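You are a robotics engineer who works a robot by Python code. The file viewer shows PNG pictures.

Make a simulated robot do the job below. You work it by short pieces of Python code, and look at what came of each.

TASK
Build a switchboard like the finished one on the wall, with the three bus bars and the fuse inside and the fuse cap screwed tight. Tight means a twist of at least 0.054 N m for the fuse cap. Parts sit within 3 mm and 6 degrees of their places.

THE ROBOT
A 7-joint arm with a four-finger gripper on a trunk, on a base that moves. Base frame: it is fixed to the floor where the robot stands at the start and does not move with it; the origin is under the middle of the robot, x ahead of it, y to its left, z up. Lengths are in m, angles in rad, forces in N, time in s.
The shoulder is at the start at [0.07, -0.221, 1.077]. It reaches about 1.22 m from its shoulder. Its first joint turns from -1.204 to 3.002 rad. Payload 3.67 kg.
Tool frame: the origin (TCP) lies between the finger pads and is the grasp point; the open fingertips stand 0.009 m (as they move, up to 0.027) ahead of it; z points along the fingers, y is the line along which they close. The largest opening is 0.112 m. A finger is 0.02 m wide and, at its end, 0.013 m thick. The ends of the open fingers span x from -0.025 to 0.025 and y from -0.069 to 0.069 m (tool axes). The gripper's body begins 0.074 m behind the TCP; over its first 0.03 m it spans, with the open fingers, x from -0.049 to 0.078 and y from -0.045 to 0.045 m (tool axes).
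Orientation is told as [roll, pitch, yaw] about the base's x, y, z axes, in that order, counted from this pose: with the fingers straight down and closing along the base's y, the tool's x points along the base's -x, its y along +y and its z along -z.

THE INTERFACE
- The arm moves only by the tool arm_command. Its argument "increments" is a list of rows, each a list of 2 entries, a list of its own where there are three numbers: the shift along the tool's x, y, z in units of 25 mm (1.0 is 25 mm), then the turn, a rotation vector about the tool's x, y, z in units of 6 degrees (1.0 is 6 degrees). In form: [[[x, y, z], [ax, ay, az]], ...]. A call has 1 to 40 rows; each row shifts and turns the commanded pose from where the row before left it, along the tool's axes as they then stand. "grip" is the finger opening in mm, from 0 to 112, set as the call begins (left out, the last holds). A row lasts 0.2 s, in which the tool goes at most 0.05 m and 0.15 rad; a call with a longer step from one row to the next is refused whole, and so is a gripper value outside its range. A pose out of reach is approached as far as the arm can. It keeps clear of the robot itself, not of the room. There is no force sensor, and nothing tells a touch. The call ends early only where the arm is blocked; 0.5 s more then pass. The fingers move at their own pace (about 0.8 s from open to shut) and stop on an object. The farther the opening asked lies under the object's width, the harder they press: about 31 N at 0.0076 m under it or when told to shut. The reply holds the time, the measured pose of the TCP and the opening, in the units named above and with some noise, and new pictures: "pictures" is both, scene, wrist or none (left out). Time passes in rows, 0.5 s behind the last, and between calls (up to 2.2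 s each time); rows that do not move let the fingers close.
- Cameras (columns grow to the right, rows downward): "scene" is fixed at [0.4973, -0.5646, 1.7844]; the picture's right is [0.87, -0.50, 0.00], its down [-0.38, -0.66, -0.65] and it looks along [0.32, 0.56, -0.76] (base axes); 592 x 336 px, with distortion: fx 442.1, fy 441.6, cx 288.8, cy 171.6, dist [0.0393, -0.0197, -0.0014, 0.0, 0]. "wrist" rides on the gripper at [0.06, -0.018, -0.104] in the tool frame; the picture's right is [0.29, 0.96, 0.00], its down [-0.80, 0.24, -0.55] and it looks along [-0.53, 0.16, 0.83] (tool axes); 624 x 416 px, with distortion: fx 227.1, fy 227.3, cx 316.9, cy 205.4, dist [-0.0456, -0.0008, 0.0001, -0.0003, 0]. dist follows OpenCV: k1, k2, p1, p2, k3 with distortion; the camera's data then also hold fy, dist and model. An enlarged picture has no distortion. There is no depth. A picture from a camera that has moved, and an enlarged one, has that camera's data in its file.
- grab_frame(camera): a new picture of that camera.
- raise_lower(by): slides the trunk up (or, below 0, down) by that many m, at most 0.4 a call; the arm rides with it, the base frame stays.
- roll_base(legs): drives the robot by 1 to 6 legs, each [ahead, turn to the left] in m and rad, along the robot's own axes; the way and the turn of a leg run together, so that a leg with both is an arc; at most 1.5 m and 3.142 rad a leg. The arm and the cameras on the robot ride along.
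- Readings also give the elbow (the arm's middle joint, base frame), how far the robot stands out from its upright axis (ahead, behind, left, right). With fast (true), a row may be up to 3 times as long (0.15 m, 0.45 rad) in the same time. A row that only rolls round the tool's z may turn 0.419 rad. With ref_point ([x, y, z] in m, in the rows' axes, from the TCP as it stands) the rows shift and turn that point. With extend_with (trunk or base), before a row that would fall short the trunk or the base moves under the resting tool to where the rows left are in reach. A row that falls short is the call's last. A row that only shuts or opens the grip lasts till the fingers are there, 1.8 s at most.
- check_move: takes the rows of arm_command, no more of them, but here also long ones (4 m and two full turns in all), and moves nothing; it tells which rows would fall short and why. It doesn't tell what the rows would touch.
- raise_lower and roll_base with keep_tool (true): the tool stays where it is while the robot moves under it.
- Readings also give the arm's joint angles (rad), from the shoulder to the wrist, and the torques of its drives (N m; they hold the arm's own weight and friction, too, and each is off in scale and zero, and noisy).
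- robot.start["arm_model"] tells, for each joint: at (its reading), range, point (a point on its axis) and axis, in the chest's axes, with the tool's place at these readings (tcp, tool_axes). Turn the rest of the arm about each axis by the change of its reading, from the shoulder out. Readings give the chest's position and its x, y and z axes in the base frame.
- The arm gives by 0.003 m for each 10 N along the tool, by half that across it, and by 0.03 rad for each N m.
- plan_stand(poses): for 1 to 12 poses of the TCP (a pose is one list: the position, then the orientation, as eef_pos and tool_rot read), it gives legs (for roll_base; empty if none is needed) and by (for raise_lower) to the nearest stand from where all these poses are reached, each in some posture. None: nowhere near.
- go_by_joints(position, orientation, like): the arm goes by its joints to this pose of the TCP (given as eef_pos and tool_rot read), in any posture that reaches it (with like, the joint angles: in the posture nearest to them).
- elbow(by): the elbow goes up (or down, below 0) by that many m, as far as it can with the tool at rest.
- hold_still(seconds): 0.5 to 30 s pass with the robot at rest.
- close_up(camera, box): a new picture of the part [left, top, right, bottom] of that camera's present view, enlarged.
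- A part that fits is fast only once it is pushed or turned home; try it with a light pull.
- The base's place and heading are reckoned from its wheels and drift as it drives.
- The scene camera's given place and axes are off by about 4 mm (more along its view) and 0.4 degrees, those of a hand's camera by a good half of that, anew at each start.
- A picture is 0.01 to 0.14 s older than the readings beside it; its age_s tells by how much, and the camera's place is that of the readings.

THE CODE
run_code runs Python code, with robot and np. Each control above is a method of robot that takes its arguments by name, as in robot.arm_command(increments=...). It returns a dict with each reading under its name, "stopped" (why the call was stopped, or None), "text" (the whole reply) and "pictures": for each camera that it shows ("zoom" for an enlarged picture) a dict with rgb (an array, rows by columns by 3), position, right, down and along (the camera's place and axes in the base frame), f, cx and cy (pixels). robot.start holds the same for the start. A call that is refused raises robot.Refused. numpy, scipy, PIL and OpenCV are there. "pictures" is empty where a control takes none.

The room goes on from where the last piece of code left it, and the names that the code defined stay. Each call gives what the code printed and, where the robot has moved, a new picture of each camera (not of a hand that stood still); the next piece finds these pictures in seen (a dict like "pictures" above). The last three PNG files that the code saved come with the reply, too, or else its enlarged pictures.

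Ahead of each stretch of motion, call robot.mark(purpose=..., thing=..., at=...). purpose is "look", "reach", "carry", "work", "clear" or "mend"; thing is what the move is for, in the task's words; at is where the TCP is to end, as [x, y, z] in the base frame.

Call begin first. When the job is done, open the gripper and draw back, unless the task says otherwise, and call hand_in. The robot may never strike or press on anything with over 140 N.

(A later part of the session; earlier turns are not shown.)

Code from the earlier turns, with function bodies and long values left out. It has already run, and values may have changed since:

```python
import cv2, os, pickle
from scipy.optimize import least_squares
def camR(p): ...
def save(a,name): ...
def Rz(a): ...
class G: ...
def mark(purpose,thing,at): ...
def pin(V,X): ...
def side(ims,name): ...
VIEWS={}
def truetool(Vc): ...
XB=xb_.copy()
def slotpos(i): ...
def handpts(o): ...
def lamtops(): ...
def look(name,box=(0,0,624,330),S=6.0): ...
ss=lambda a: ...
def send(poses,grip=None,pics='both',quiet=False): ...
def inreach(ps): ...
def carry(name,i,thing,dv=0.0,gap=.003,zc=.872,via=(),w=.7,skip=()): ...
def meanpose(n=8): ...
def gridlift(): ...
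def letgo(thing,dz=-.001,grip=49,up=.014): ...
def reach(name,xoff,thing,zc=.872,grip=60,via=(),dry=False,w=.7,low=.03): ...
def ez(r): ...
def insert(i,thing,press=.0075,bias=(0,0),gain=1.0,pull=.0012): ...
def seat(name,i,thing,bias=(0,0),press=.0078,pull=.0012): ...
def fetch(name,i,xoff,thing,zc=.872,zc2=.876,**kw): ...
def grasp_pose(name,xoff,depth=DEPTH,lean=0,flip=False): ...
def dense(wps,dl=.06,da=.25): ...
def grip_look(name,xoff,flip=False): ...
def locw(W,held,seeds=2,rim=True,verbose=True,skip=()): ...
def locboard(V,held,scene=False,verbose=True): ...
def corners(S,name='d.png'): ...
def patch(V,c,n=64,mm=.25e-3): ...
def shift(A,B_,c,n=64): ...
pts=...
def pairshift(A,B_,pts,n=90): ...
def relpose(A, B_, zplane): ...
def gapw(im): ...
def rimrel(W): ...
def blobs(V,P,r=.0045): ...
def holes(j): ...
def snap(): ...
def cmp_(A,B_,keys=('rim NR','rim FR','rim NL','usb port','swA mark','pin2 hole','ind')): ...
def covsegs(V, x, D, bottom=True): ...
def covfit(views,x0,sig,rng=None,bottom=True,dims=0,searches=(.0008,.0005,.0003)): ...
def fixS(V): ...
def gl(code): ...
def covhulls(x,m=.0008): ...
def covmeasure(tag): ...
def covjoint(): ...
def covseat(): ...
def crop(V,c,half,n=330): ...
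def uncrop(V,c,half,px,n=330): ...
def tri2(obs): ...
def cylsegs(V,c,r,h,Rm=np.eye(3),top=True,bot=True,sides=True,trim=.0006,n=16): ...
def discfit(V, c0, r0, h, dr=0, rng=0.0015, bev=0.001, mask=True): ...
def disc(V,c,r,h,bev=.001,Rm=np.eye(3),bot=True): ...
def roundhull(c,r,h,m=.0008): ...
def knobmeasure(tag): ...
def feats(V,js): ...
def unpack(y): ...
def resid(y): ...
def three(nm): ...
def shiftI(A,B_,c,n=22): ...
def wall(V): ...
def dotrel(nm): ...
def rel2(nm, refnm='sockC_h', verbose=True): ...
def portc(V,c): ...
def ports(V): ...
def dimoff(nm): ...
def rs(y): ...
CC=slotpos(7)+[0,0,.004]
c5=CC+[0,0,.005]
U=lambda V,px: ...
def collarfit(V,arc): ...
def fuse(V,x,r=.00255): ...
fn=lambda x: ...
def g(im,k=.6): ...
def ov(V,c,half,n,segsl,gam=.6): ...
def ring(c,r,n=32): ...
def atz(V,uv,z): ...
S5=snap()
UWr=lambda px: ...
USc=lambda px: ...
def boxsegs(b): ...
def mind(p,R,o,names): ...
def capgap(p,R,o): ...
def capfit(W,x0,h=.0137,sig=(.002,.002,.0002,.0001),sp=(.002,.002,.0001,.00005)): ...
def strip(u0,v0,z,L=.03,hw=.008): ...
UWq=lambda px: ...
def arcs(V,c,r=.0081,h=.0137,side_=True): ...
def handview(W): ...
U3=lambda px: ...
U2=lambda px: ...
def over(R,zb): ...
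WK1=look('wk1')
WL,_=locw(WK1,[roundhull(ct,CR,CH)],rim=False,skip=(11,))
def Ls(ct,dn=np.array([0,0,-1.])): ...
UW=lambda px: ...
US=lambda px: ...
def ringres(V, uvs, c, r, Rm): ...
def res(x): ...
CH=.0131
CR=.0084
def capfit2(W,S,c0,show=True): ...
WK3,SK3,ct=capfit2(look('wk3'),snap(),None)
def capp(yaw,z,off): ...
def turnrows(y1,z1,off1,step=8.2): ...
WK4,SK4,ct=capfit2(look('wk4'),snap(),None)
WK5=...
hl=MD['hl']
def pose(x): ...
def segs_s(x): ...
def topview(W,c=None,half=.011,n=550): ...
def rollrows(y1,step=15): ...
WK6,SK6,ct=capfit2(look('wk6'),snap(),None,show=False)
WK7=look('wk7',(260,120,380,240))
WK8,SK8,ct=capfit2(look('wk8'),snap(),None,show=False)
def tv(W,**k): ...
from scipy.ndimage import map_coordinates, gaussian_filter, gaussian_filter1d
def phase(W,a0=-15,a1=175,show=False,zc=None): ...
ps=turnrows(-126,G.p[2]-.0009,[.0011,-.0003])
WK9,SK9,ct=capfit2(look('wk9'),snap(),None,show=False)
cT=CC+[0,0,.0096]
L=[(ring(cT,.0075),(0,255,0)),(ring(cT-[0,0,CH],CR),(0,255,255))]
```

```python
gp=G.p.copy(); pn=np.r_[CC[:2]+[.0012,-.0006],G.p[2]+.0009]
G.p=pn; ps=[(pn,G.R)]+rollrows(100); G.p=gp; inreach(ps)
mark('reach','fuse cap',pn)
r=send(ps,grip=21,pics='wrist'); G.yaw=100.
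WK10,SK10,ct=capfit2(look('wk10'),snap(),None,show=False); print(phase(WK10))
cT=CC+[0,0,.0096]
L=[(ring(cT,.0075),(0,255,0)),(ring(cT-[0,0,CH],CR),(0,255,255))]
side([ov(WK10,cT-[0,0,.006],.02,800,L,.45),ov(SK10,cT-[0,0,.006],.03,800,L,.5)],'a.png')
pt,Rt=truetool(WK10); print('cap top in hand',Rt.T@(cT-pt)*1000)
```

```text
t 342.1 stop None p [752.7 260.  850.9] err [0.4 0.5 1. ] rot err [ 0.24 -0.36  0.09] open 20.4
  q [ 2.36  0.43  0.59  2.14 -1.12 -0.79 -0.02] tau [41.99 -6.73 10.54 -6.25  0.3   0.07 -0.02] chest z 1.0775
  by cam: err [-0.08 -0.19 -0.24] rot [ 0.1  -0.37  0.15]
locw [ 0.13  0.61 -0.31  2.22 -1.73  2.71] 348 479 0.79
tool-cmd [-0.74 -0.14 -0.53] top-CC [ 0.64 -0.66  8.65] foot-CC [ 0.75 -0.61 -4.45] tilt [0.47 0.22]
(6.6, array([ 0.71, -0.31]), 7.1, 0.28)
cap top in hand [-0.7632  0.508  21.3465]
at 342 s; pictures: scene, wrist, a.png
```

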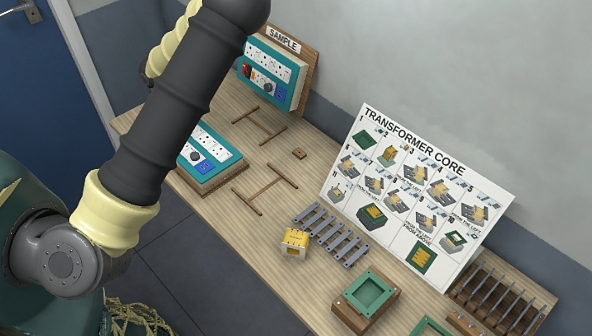

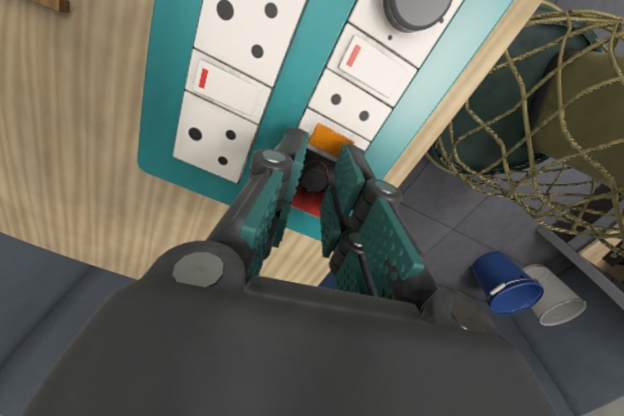

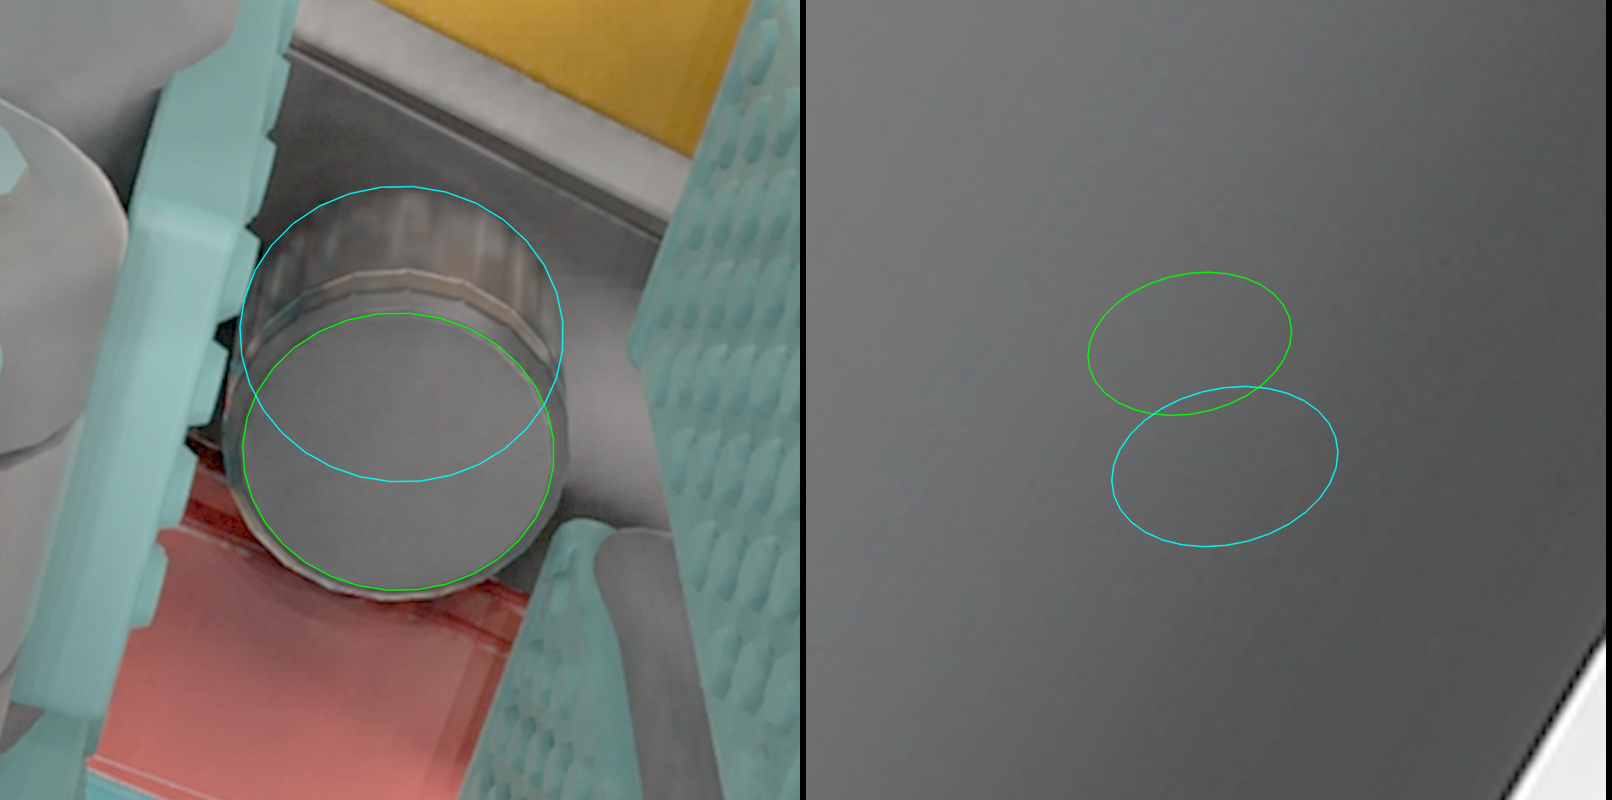

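```python
pn=G.p+[-.0005,.0005,0]; G.hp=np.array([0,0,.0215])
mark('reach','fuse cap',pn)
r=send([(pn,G.R),(pn,G.R)],grip=10,pics='wrist')
WK11=look('wk11',(260,120,380,240))
ps=turnrows(-53,G.p[2]-.0008,[.0011,-.0003]); inreach(ps)
mark('work','fuse cap',ps[-1][0])
r=send(ps); G.yaw=-53.
WK12,SK12,ct=capfit2(look('wk12'),snap(),None,show=False)
print(phase(WK10,zc=.0206),phase(WK11),phase(WK12))
side([tv(W) for W in(WK10,WK11,WK12)],'a.png')
```

```text
t 342.9 stop None p [750.7 260.6 850.3] err [-1.1  0.6  0.4] rot err [ 0.06 -0.34  0.15] open 13.1
  q [ 2.36  0.43  0.59  2.14 -1.12 -0.79 -0.02] tau [42.04 -5.15 10.82 -6.96  0.12  0.08 -0.04] chest z 1.0775
  by cam: err [-0.58 -0.52  0.22] rot [ 0.18 -0.41  0.21]
t 347.2 stop None p [752.2 261.3 849.8] err [-0.   1.5  0.7] rot err [0.05 0.03 0.51] open 12.5
  q [ 2.56 -0.03  0.23  2.14 -0.24 -0.44  1.91] tau [39.01  3.93  0.49 -9.07  0.4   0.23  0.31] chest z 1.0774
  by cam: err [-2.12  0.07  1.94] rot [0.09 0.17 0.65]
locw [ 2.08  0.22 -0.92 -0.14 -1.17  3.03] 137 148 0.35
tool-cmd [-0.8  -0.3   1.03] top-CC [ 0.26 -0.57 10.21] foot-CC [ 0.24 -0.55 -2.89] tilt [-0.1   0.08]
(5.7, array([0.38, 0.4 ]), 7.46, 0.84) (5.3, array([0.22, 0.11]), 7.46, 0.66) (0.2, array([-0.05,  0.06]), 7.55, 0.82)
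at 347 s; pictures: scene, wrist, a.png
```

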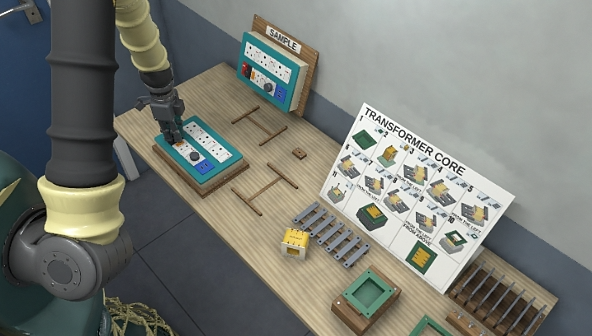

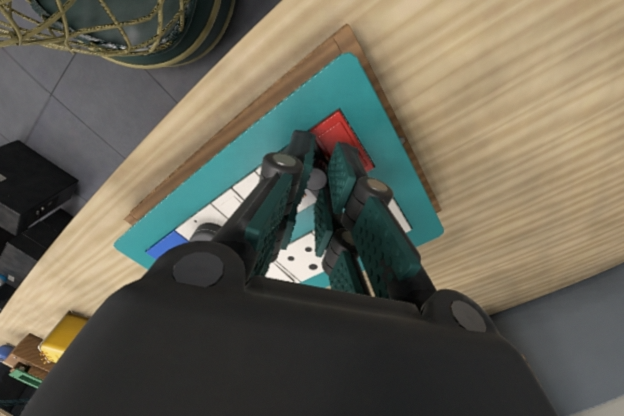

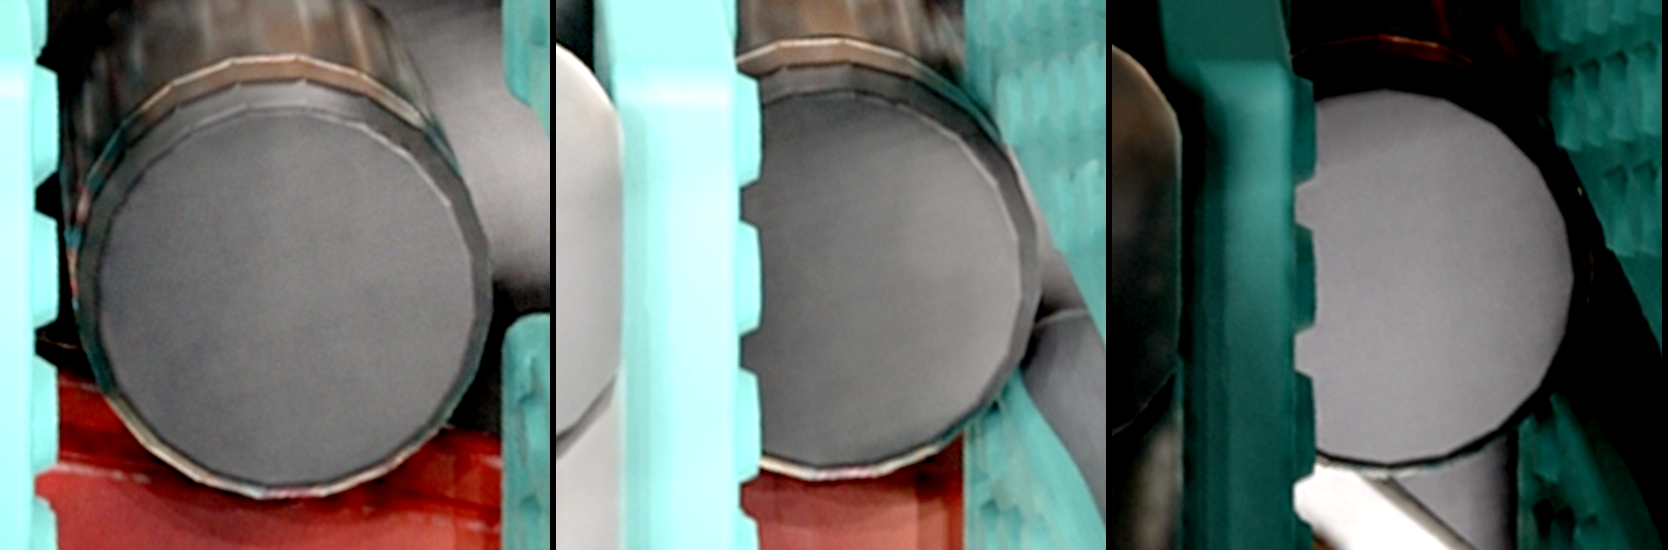

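```python
print(pts)
ST=snap()
c9=slotpos(7)
side([g(crop(S5,c9,.04,800),.55),g(crop(ST,c9,.04,800),.55)],'a.png')
side([g(crop(WK8,c9,.05,800),.55),g(crop(WK12,c9,.05,800),.55)],'b.png')
```

```text
{'rim NR': array([0.7068, 0.0736, 0.8044]), 'rim FR': array([0.8588, 0.0736, 0.8044]), 'usb corner': array([0.7274, 0.0933, 0.8144]), 'usb port': array([0.7554, 0.1193, 0.8144]), 'swA mark': array([0.827 , 0.1036, 0.8164]), 'sockA hole': array([0.8262, 0.1373, 0.8144]), 'dim dot': array([0.7327, 0.1602, 0.8144]), 'pin2 hole': array([0.7406, 0.2163, 0.8144]), 'swD mark': array([0.7619, 0.1938, 0.8164]), 'ind': array([0.7383, 0.2347, 0.8154]), 'rim NL': array([0.7088, 0.3126, 0.8044]), 'cov NR': array([0.7079, 0.0726, 0.8124]), 'cov FR': array([0.8579, 0.0726, 0.8124]), 'cov NL': array([0.7079, 0.3126, 0.8124]), 'dim dotR': array([0.7497, 0.1412, 0.8144]), 'dim dotN': array([0.7317, 0.1592, 0.8144])}
at 347 s; pictures: a.png, b.png
```

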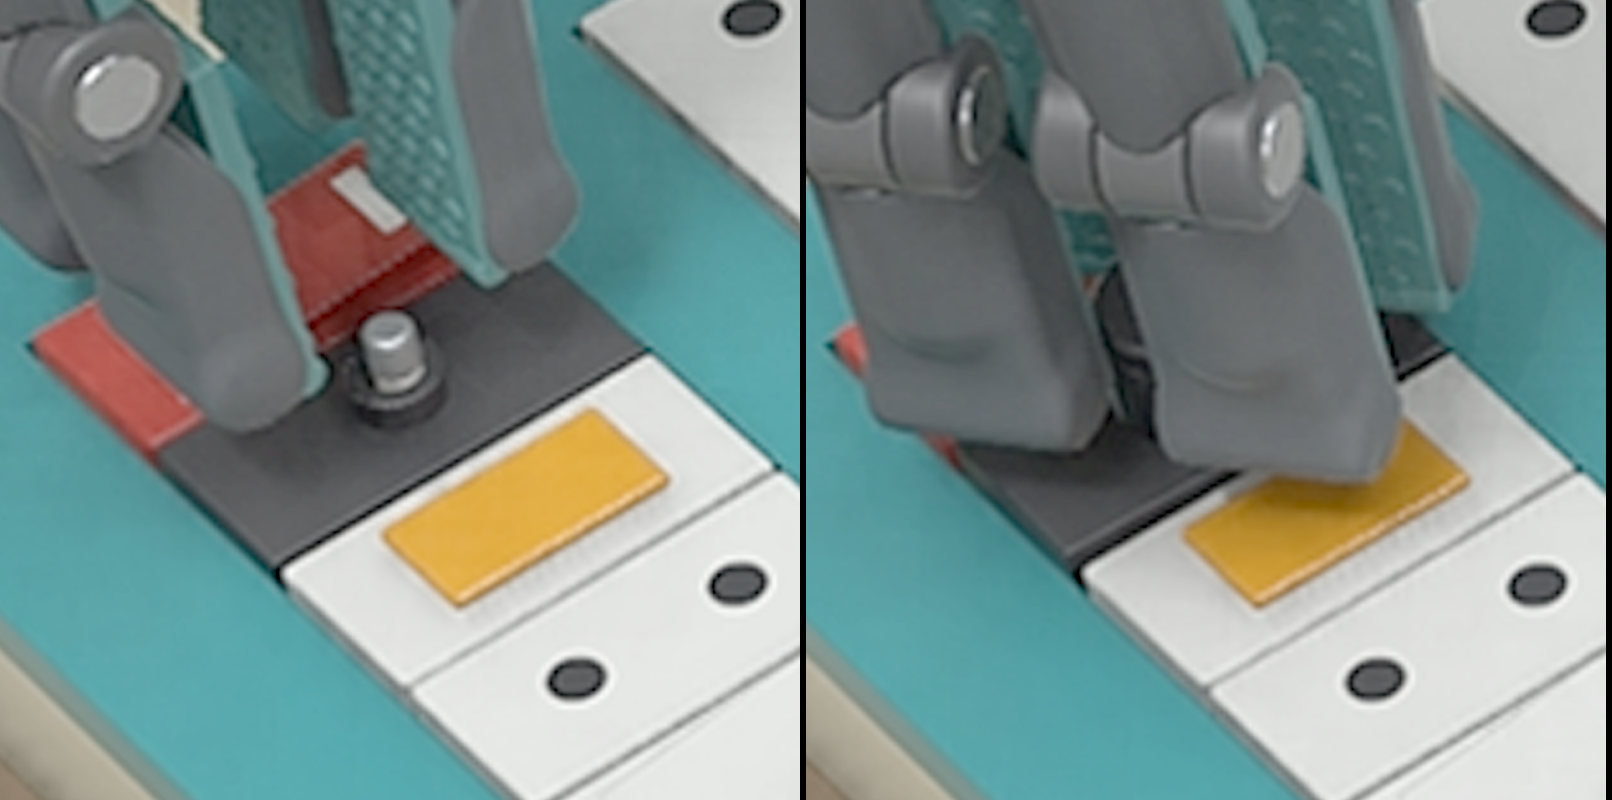

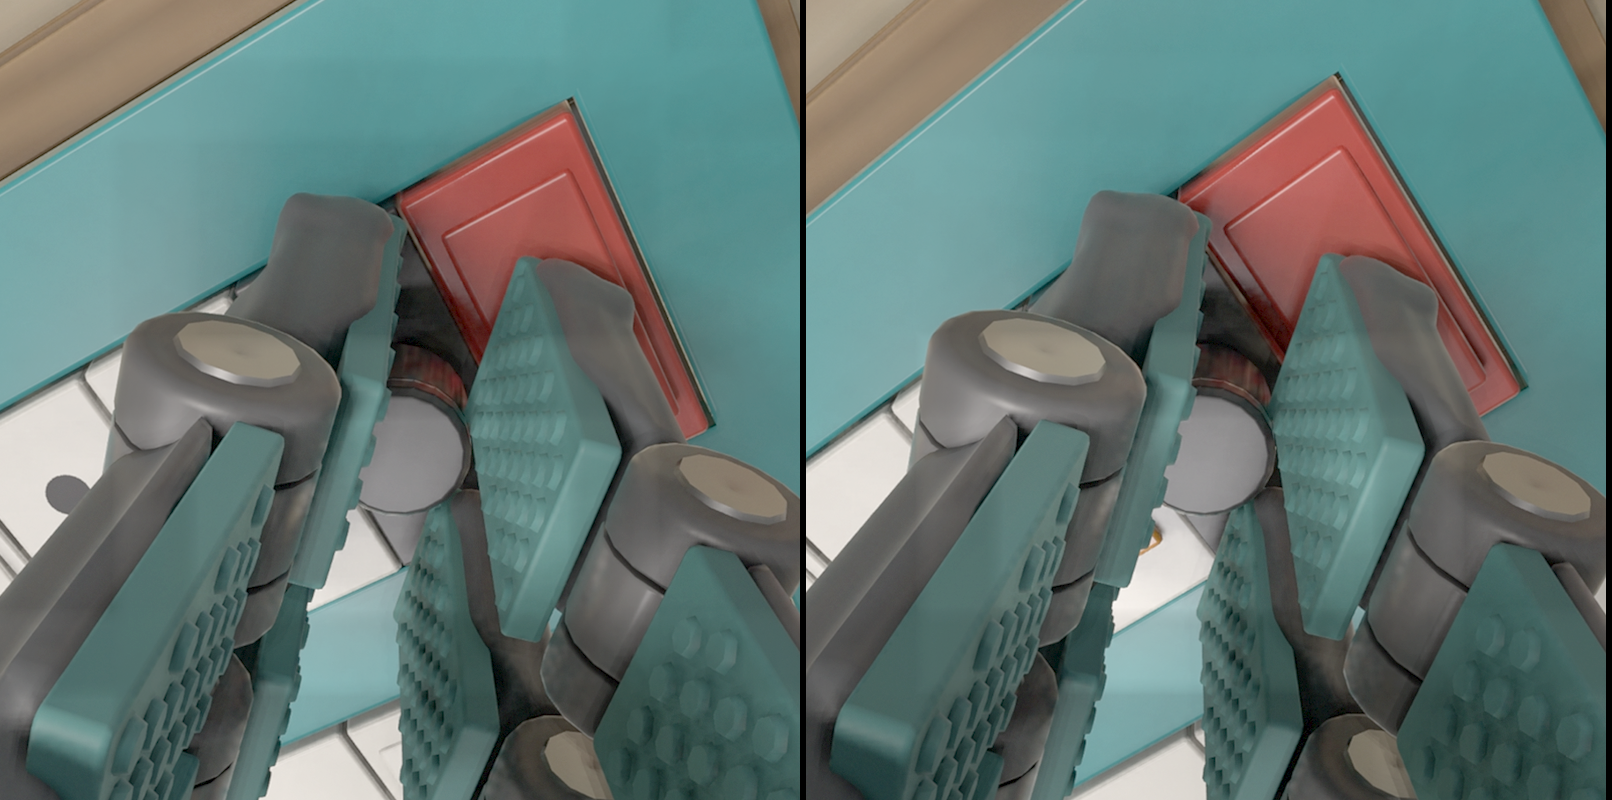

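```python
print(wall(S5),wall(ST)); cmp_(S5,ST,keys=('usb port','swA mark','sockA hole','dim dotR','dim dotN','pin2 hole','swD mark','cov NR','cov FR'))
letgo('fuse cap',dz=0,grip=30,up=.016)
SU=snap(); WU=look('wu')
side([g(crop(S5,c9,.035,800),.5),g(crop(SU,c9,.035,800),.5)],'a.png')
side([g(crop(WU,c9,.04,1000),.5)],'b.png')
print(wall(SU)); cmp_(S5,SU,keys=('usb port','swA mark','sockA hole','dim dotR','dim dotN','pin2 hole','swD mark','cov NR','cov FR'))
```

```text
([-0.22, 0.19, 0.1], array([ 0.94, -0.34,  0.  ])) ([-1.37, -0.65, -0.32], array([ 0.94, -0.34,  0.  ]))
   usb port [-1.01  0.33] 1.0
   swA mark [-1.07  0.  ] 1.0
   sockA hole [-0.92 -0.  ] 1.0
   dim dotR [-0.85  0.37] 0.99
   dim dotN [-0.83  0.44] 1.0
   pin2 hole [-0.54  0.4 ] 1.0
   swD mark [-0.64  0.31] 1.0
   cov NR [-0.96  0.42] 1.0
   cov FR [-0.84  0.1 ] 0.99
([-1.33, -0.54, -0.15], array([ 0.94, -0.34,  0.  ]))
   usb port [-0.95  0.29] 1.0
   swA mark [-1.03 -0.1 ] 1.0
   sockA hole [-0.85 -0.09] 1.0
   dim dotR [-0.78  0.32] 0.99
   dim dotN [-0.73  0.43] 1.0
   pin2 hole [-0.41  0.38] 1.0
   swD mark [-0.53  0.26] 1.0
   cov NR [-0.94  0.44] 1.0
   cov FR [-0.83 -0.05] 0.99
at 349 s; pictures: scene, wrist, a.png, b.png
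```

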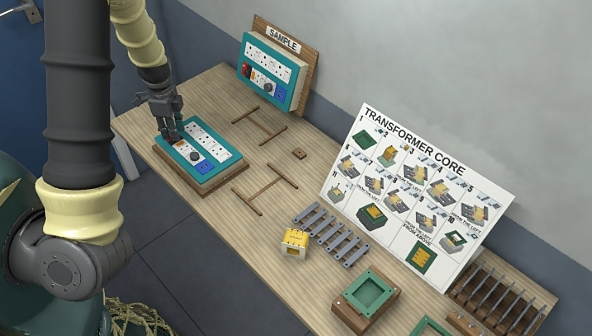

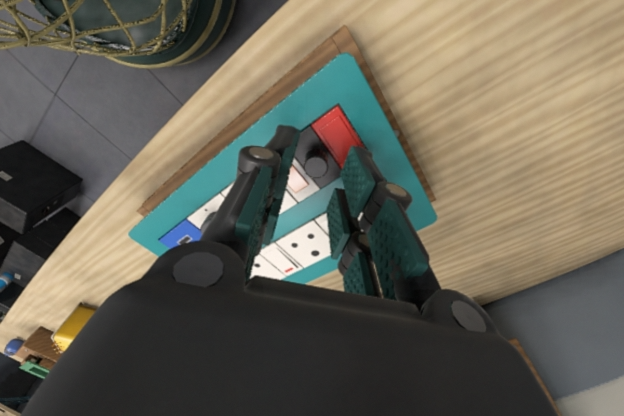

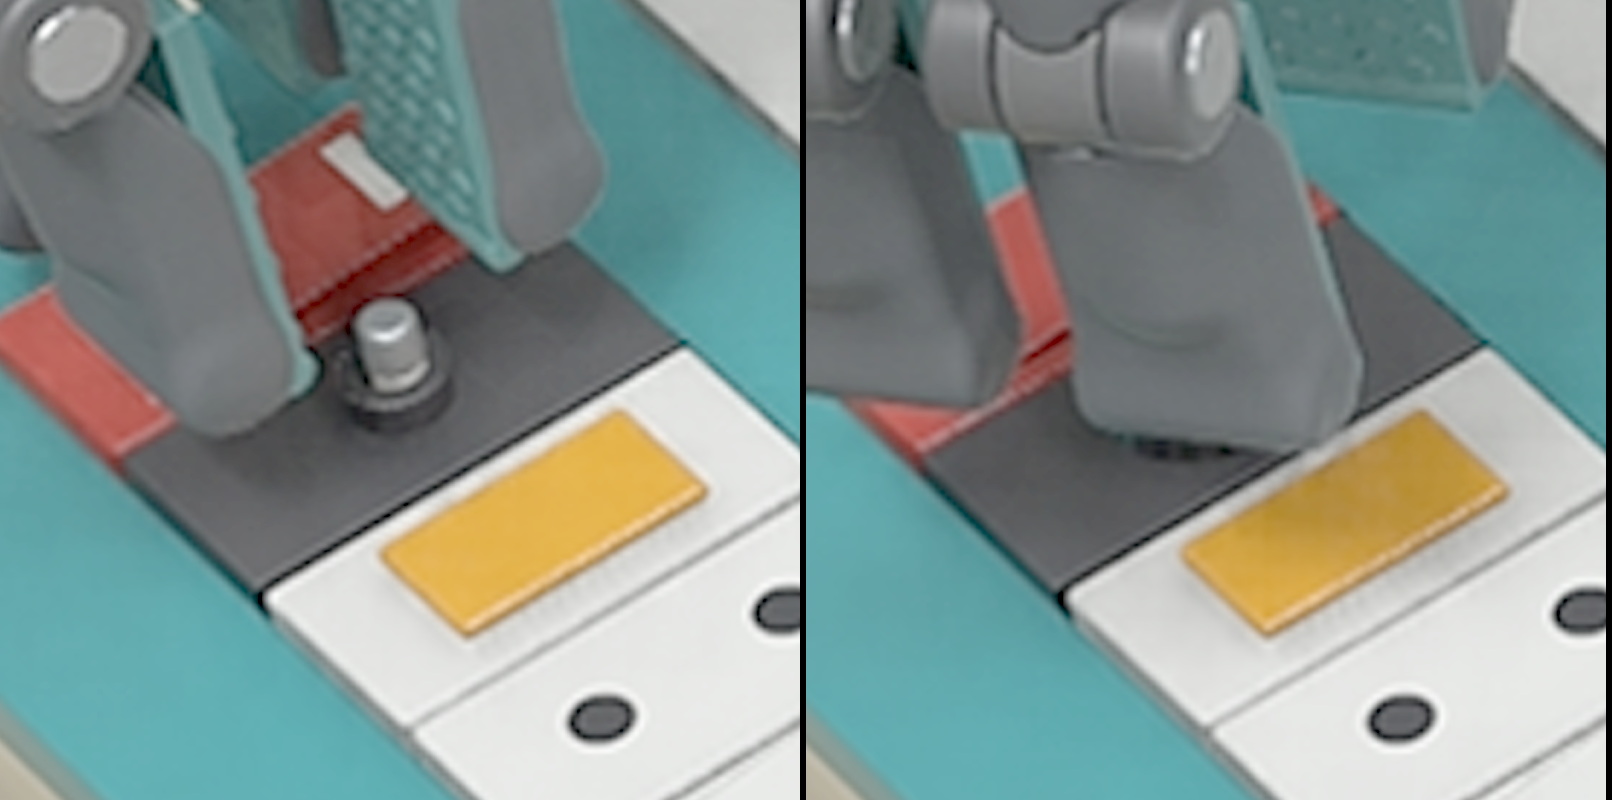

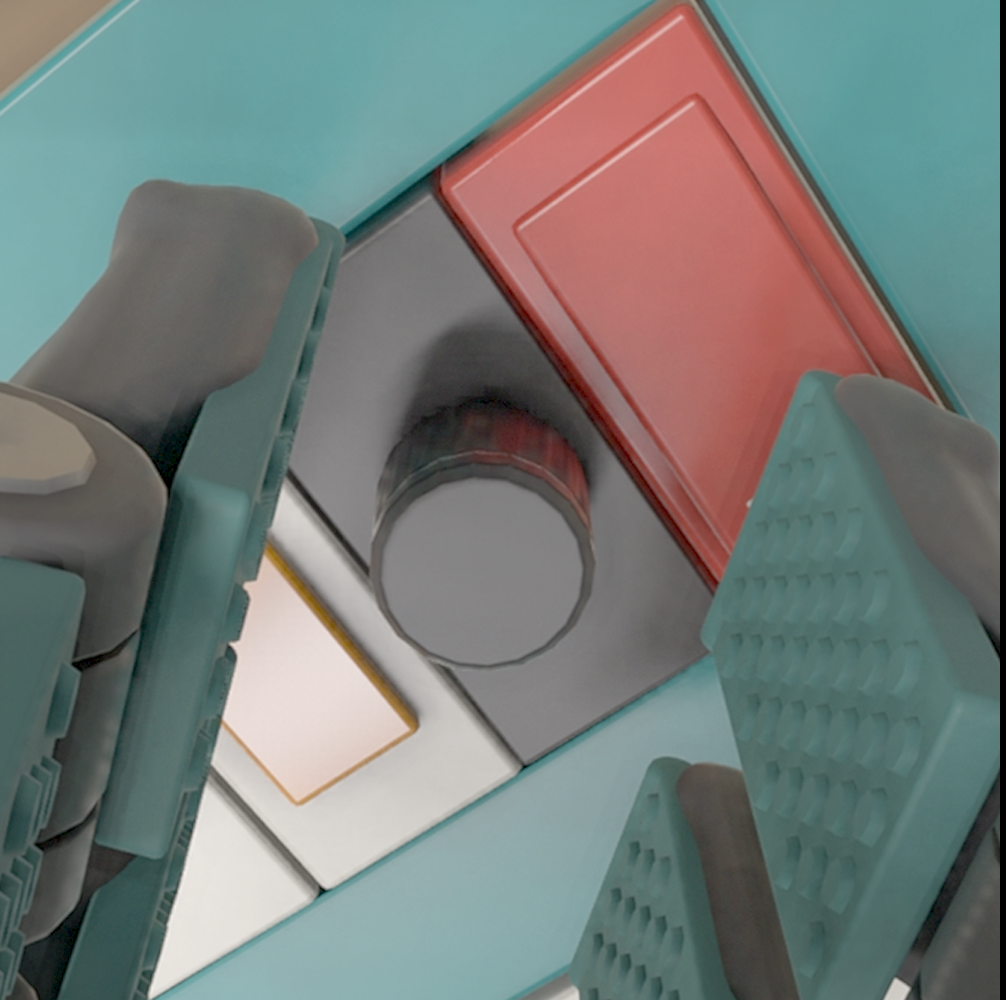

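```python
def rect(W,c,half=.03,n=900,z=None):
    gx=np.linspace(-half,half,n); Vv,Uu=np.meshgrid(gx,gx); Rz_=Rz(XB[3]); P=np.c_[-Uu.ravel(),-Vv.ravel(),np.zeros(n*n)]@Rz_.T+c
    uv=pin(W,P)[0].astype(np.float32).reshape(n,n,2); return cv2.remap(W['rgb'].astype(np.uint8),uv[...,0],uv[...,1],cv2.INTER_CUBIC)
WUl,_=locw(WU,[roundhull(CC+[0,0,.0096],CR,CH)],rim=False,skip=(7,11))
W5l,_=locw(look('wu2'),[roundhull(CC+[0,0,.0096],CR,CH)],rim=False,skip=(7,11))
side([g(rect(WUl,c9,.036,800),.45),g(rect(WK8,c9,.036,800),.45)],'a.png')
side([g(rect(WK12,c9,.036,800),.45),g(rect(WK6,c9,.036,800),.45)],'b.png')
```

```text
locw [ 0.87  0.82 -1.1   0.14 -0.61  3.84] 255 316 0.54
locw [ 0.87  0.82 -1.1   0.13 -0.62  3.84] 255 317 0.54
locw [ 0.87  0.82 -1.11  0.11 -0.64  3.84] 255 317 0.56
locw [ 0.87  0.82 -1.11  0.11 -0.65  3.83] 256 316 0.55
at 349 s; pictures: a.png, b.png
```

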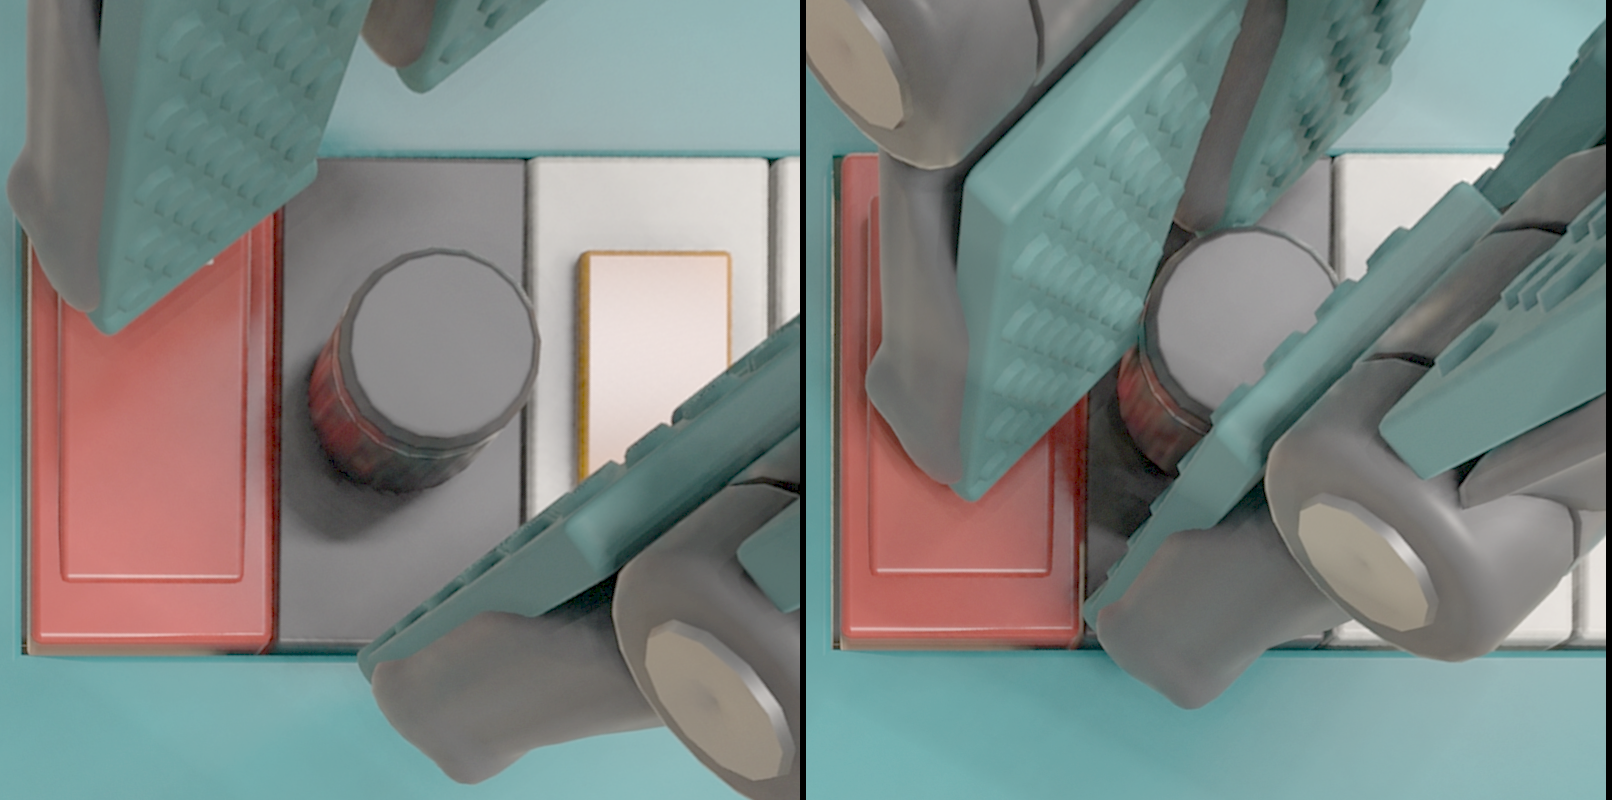

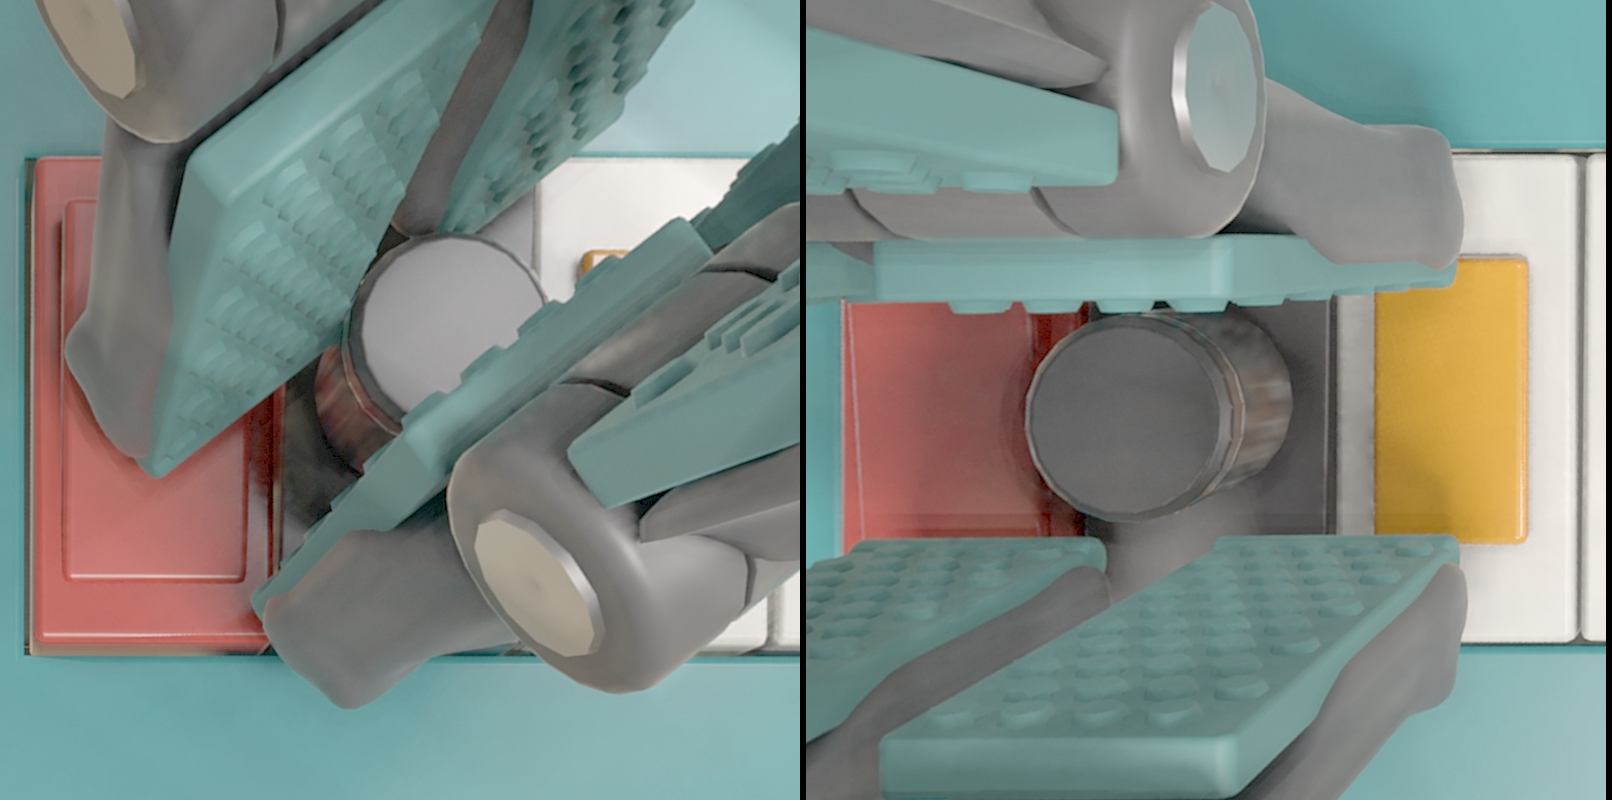

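```python
def seam(W,c,hu=.026,hv=.002,nu=520,nv=200,swap=False):
    a=np.linspace(hu,-hu,nu); b=np.linspace(hv,-hv,nv); B_,A_=np.meshgrid(b,a)
    P=(np.c_[A_.ravel(),B_.ravel(),np.zeros(nu*nv)] if not swap else np.c_[B_.ravel(),A_.ravel(),np.zeros(nu*nv)])@Rz(XB[3]).T+c
    uv=pin(W,P)[0].astype(np.float32).reshape(nu,nv,2); return cv2.remap(W['rgb'].astype(np.uint8),uv[...,0],uv[...,1],cv2.INTER_CUBIC)
m67=(slotpos(6)+slotpos(7))/2; m78=(slotpos(7)+slotpos(8))/2; m89=(slotpos(8)+slotpos(9))/2
eN=slotpos(7)+Rz(XB[3])@[-hl,0,0]; eF=slotpos(7)+Rz(XB[3])@[hl,0,0]
row=lambda W:np.hstack([np.pad(g(x,.45),((0,4),(0,6),(0,0))) for x in(seam(W,m67),seam(W,m78),seam(W,m89),seam(W,eN,.04,swap=True),seam(W,eF,.04,swap=True))])
WK1l=WL
save(np.vstack([row(WUl),row(WK8),row(WK1l)]),'a.png')
rowS=lambda W:np.hstack([np.pad(g(x,.45),((0,4),(0,6),(0,0))) for x in(seam(W,m67,hv=.004),seam(W,m78,hv=.004),seam(W,m89,hv=.004),seam(W,eN,.04,hv=.004,swap=True),seam(W,eF,.04,hv=.004,swap=True))])
save(np.vstack([rowS(SU),rowS(S5),rowS(ST)]),'b.png')
```

```text
at 349 s; pictures: a.png, b.png
```

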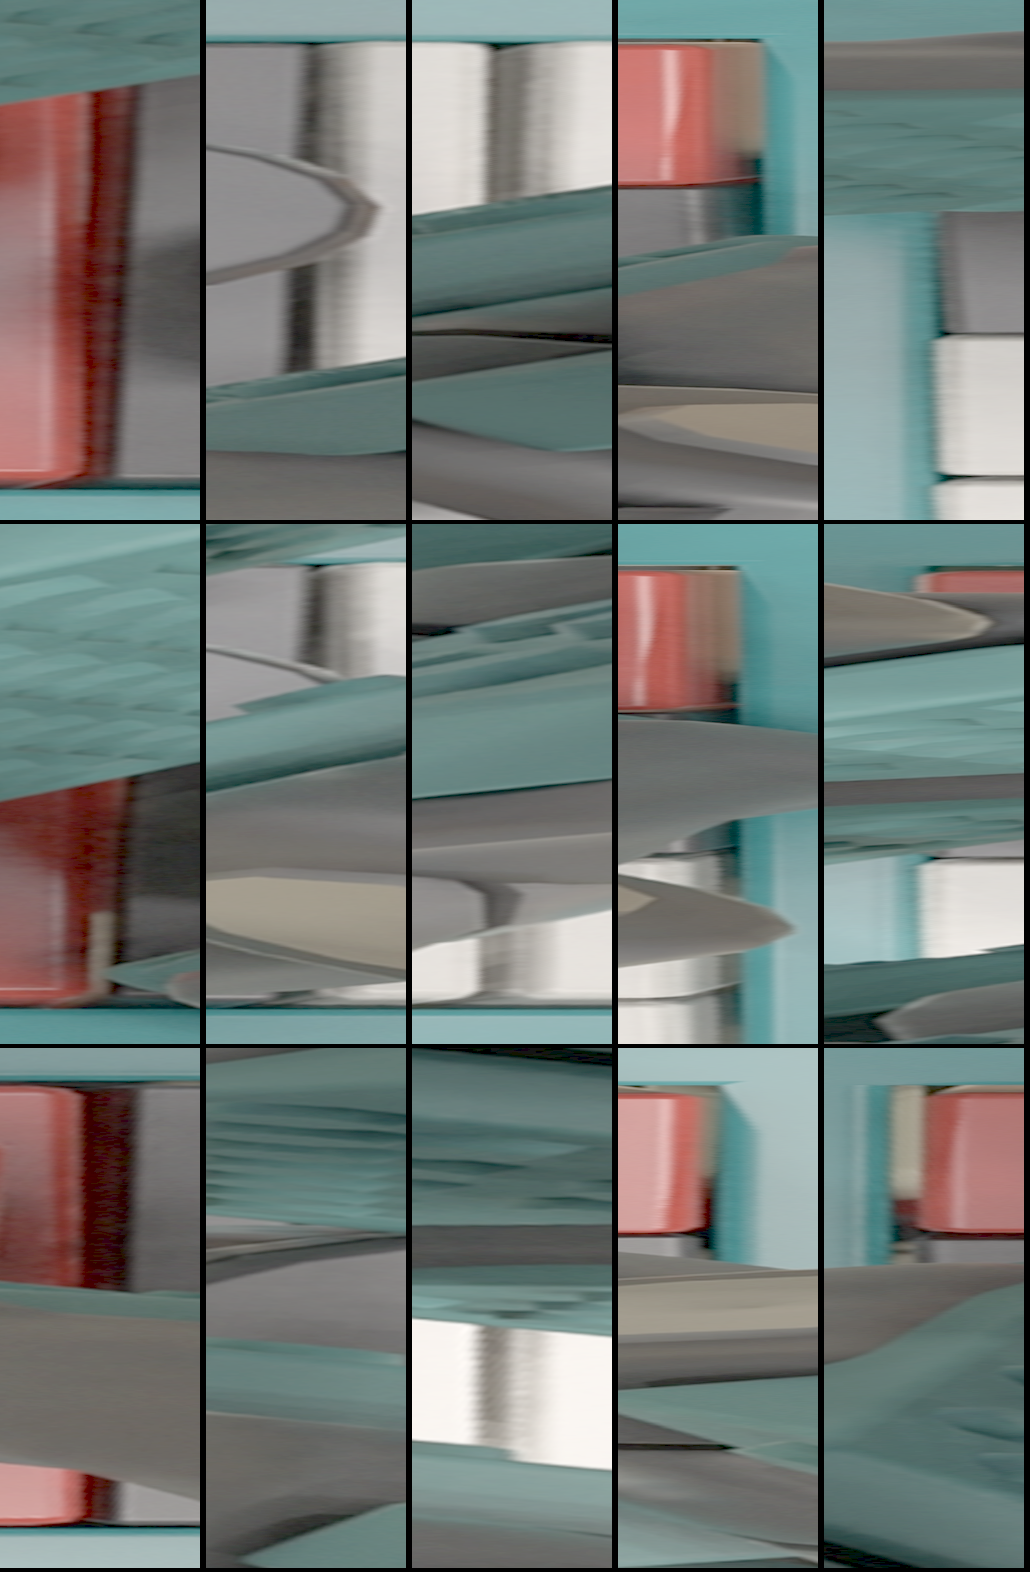

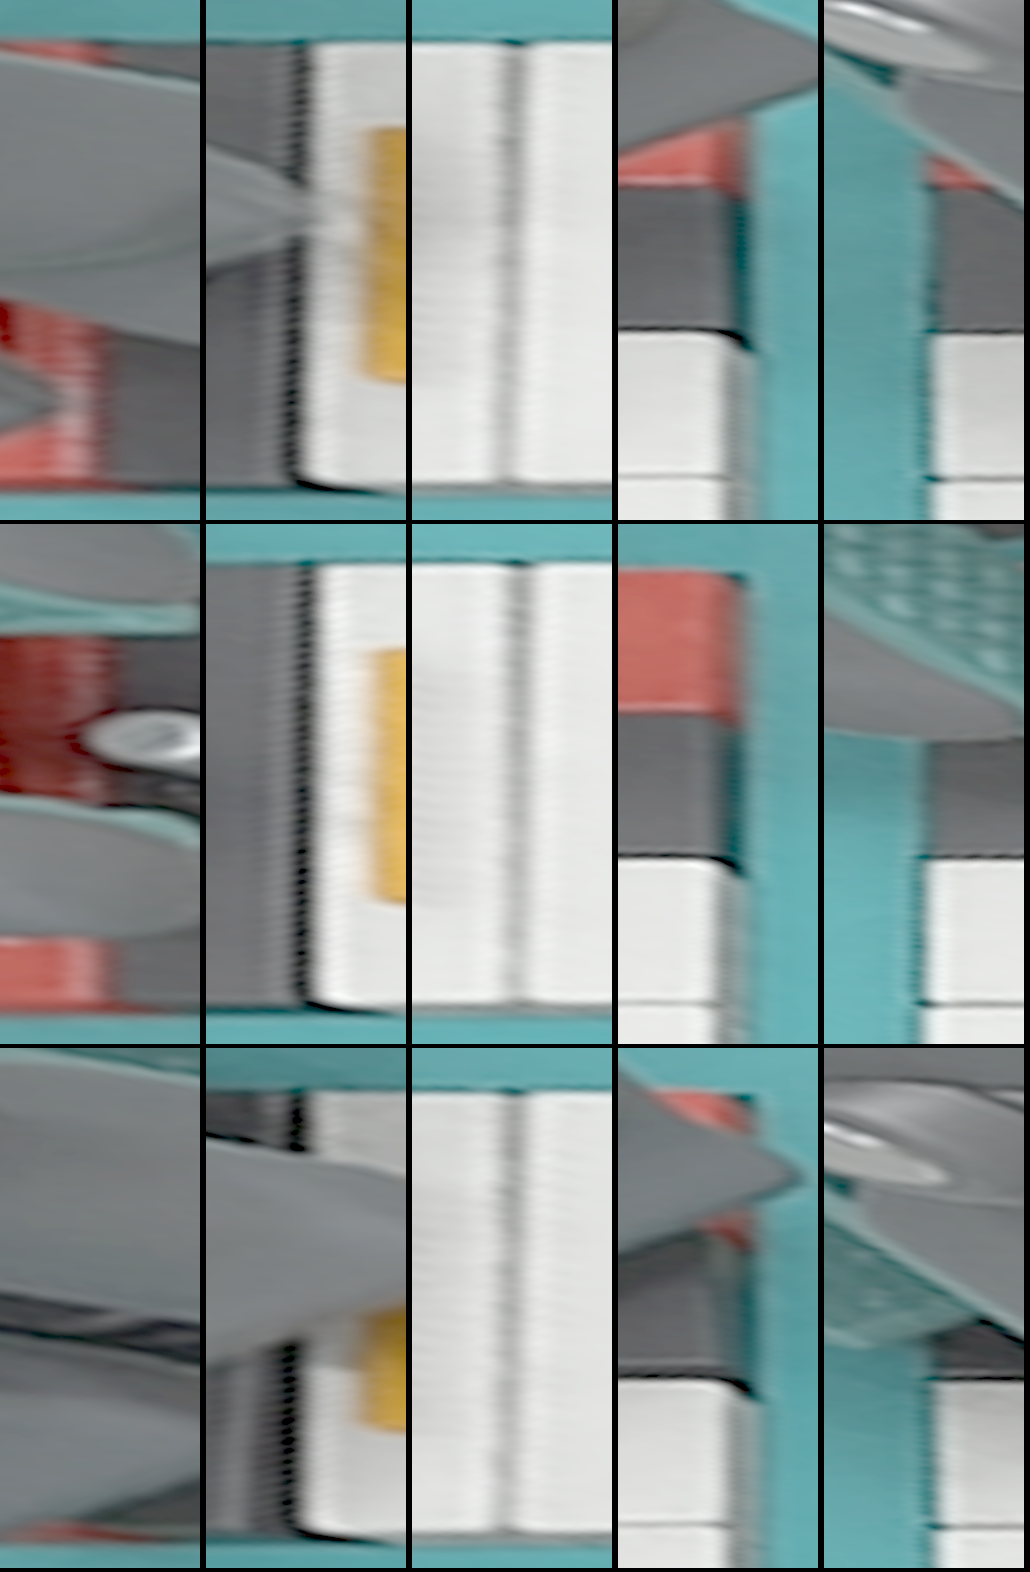

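```python
WUs=[look('wu_%d'%i,(268,95,372,200)) for i in range(4)]
WUa=dict(WUs[0],rgb=np.mean([w['rgb'].astype(float) for w in WUs],0))
print([np.round(w['position']-WU['position'],5) for w in WUs])
dR=camR(WUl).T@camR(WU)  # world turn applied by locw
for k_ in('right','down','along'): WUa[k_]=dR@WUa[k_]
WUa['position']=WUl['position']+dR@(WUa['position']-WU['position'])
def st(W,c,**k):
    a=g(seam(W,c,hu=.024,hv=.0016,nu=720,nv=240,**k),.5); a=cv2.GaussianBlur(a,(0,0),sigmaX=.5,sigmaY=6)
    for x in range(0,240,30): a[::6,x]=(0,255,0)
    return np.pad(a,((0,4),(0,6),(0,0)))
m56=slotpos(6)+(slotpos(6)-m67)
W5c,_=locw(VIEWS['wk1'],[roundhull(CC+[0,0,.026],CR,CH)],rim=False,skip=(7,11),verbose=False)
save(np.hstack([st(WUa,m56),st(WUa,m67),st(WUa,m78),st(WUa,m89)]),'a.png')
print(list(VIEWS)[-60:])
```

```text
[array([0., 0., 0.]), array([0., 0., 0.]), array([0., 0., 0.]), array([0., 0., 0.])]
['fh_in', 'fh_inc', 'red_g', 'sockC_h0', 'sockC_g', 'sockC_h', 'sockC_mid', 'sockC_re', 'sockC_g2', 'sockC_in', 'cover_h0', 'cover_g', 'cover_h', 'cover_low', 'cover_h2', 'cover_seat', 'cover_pressed', 'knob_h0', 'knob_g', 'knob_h', 'knob_e', 'knob_p', 'knob_q', 'knob_p2', 'knob_q2', 'knob_c', 'knob_d', 'knob_r', 'fuse_h0', 'fuse_g', 'fuse_h', 'w2', 'w3', 'w4', 'w5', 'w6', 'wc1', 'wc1b', 'wc2', 'wc3', 'wc3b', 'wc3c', 'wk1', 'wk2', 'wk3', 'wk4', 'wk5', 'wk6', 'wk7', 'wk8', 'wk9', 'wk10', 'wk11', 'wk12', 'wu', 'wu2', 'wu_0', 'wu_1', 'wu_2', 'wu_3']
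at 349 s; pictures: a.png
```

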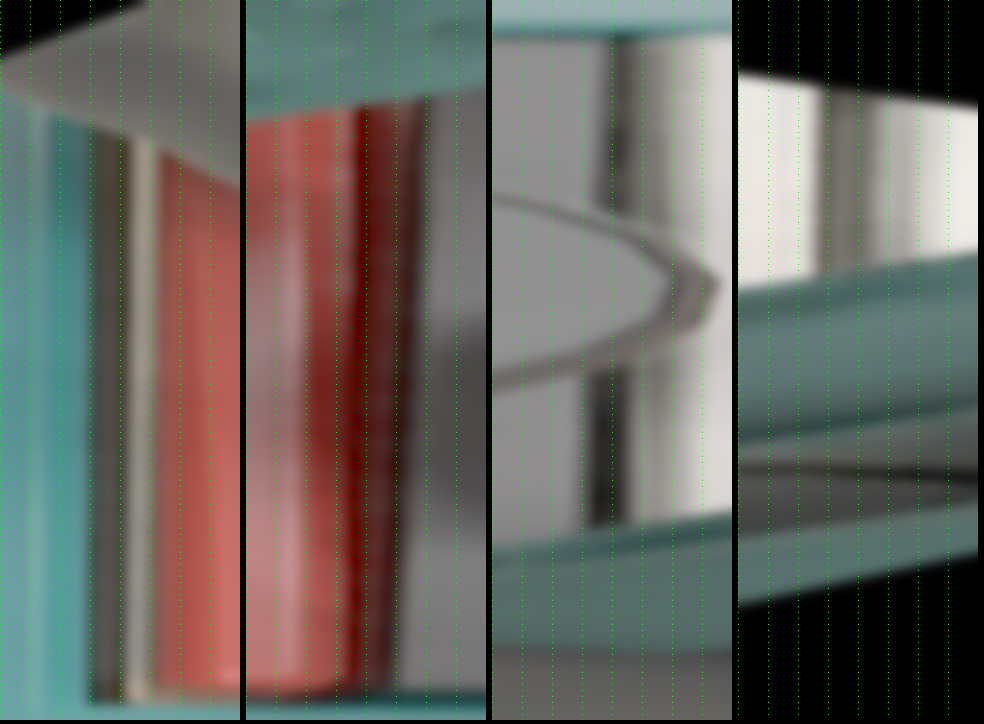

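```python
def lab(a,t): a=np.ascontiguousarray(np.clip(a,0,255).astype(np.uint8)); cv2.putText(a,t,(4,16),0,.55,(255,255,0),1,cv2.LINE_AA); return a
def st2(W,c):
    a=g(seam(W,c,hu=.024,hv=.0016,nu=480,nv=160),.5); a=cv2.GaussianBlur(a,(0,0),sigmaX=.5,sigmaY=3)
    for x in range(0,160,20): a[::6,x]=(0,255,0)
    return np.pad(a,((0,4),(0,4),(0,0)))
LW={}
out=[]
for nm_ in('cover_pressed','knob_r','fuse_h','w2','w5','wk1','wk2','wk5','wk6','wk10'):
    try:
        W=VIEWS[nm_]
        if W['rgb'].shape[1]<3000 and nm_ in('w2','w5'): Wl=dict(W,position=W['position']+(CC-atz(W,uncrop(W,c5,.009,(417,335),800) if nm_=='w2' else uncrop(W,CC,.012,(413,368),800),CC[2])))
        else: Wl,_=locw(W,[roundhull(CC+[0,0,.012],CR,CH)],rim=False,skip=(7,11),verbose=False)
        LW[nm_]=Wl; out.append(lab(np.hstack([st2(Wl,m67),st2(Wl,m78)]),nm_))
    except Exception as e: print(nm_,repr(e)[:80]); out.append(np.zeros((484,328,3),np.uint8))
save(np.vstack([np.hstack(out[:5]),np.hstack(out[5:])]),'a.png')
```

```text
at 349 s; pictures: a.png
```

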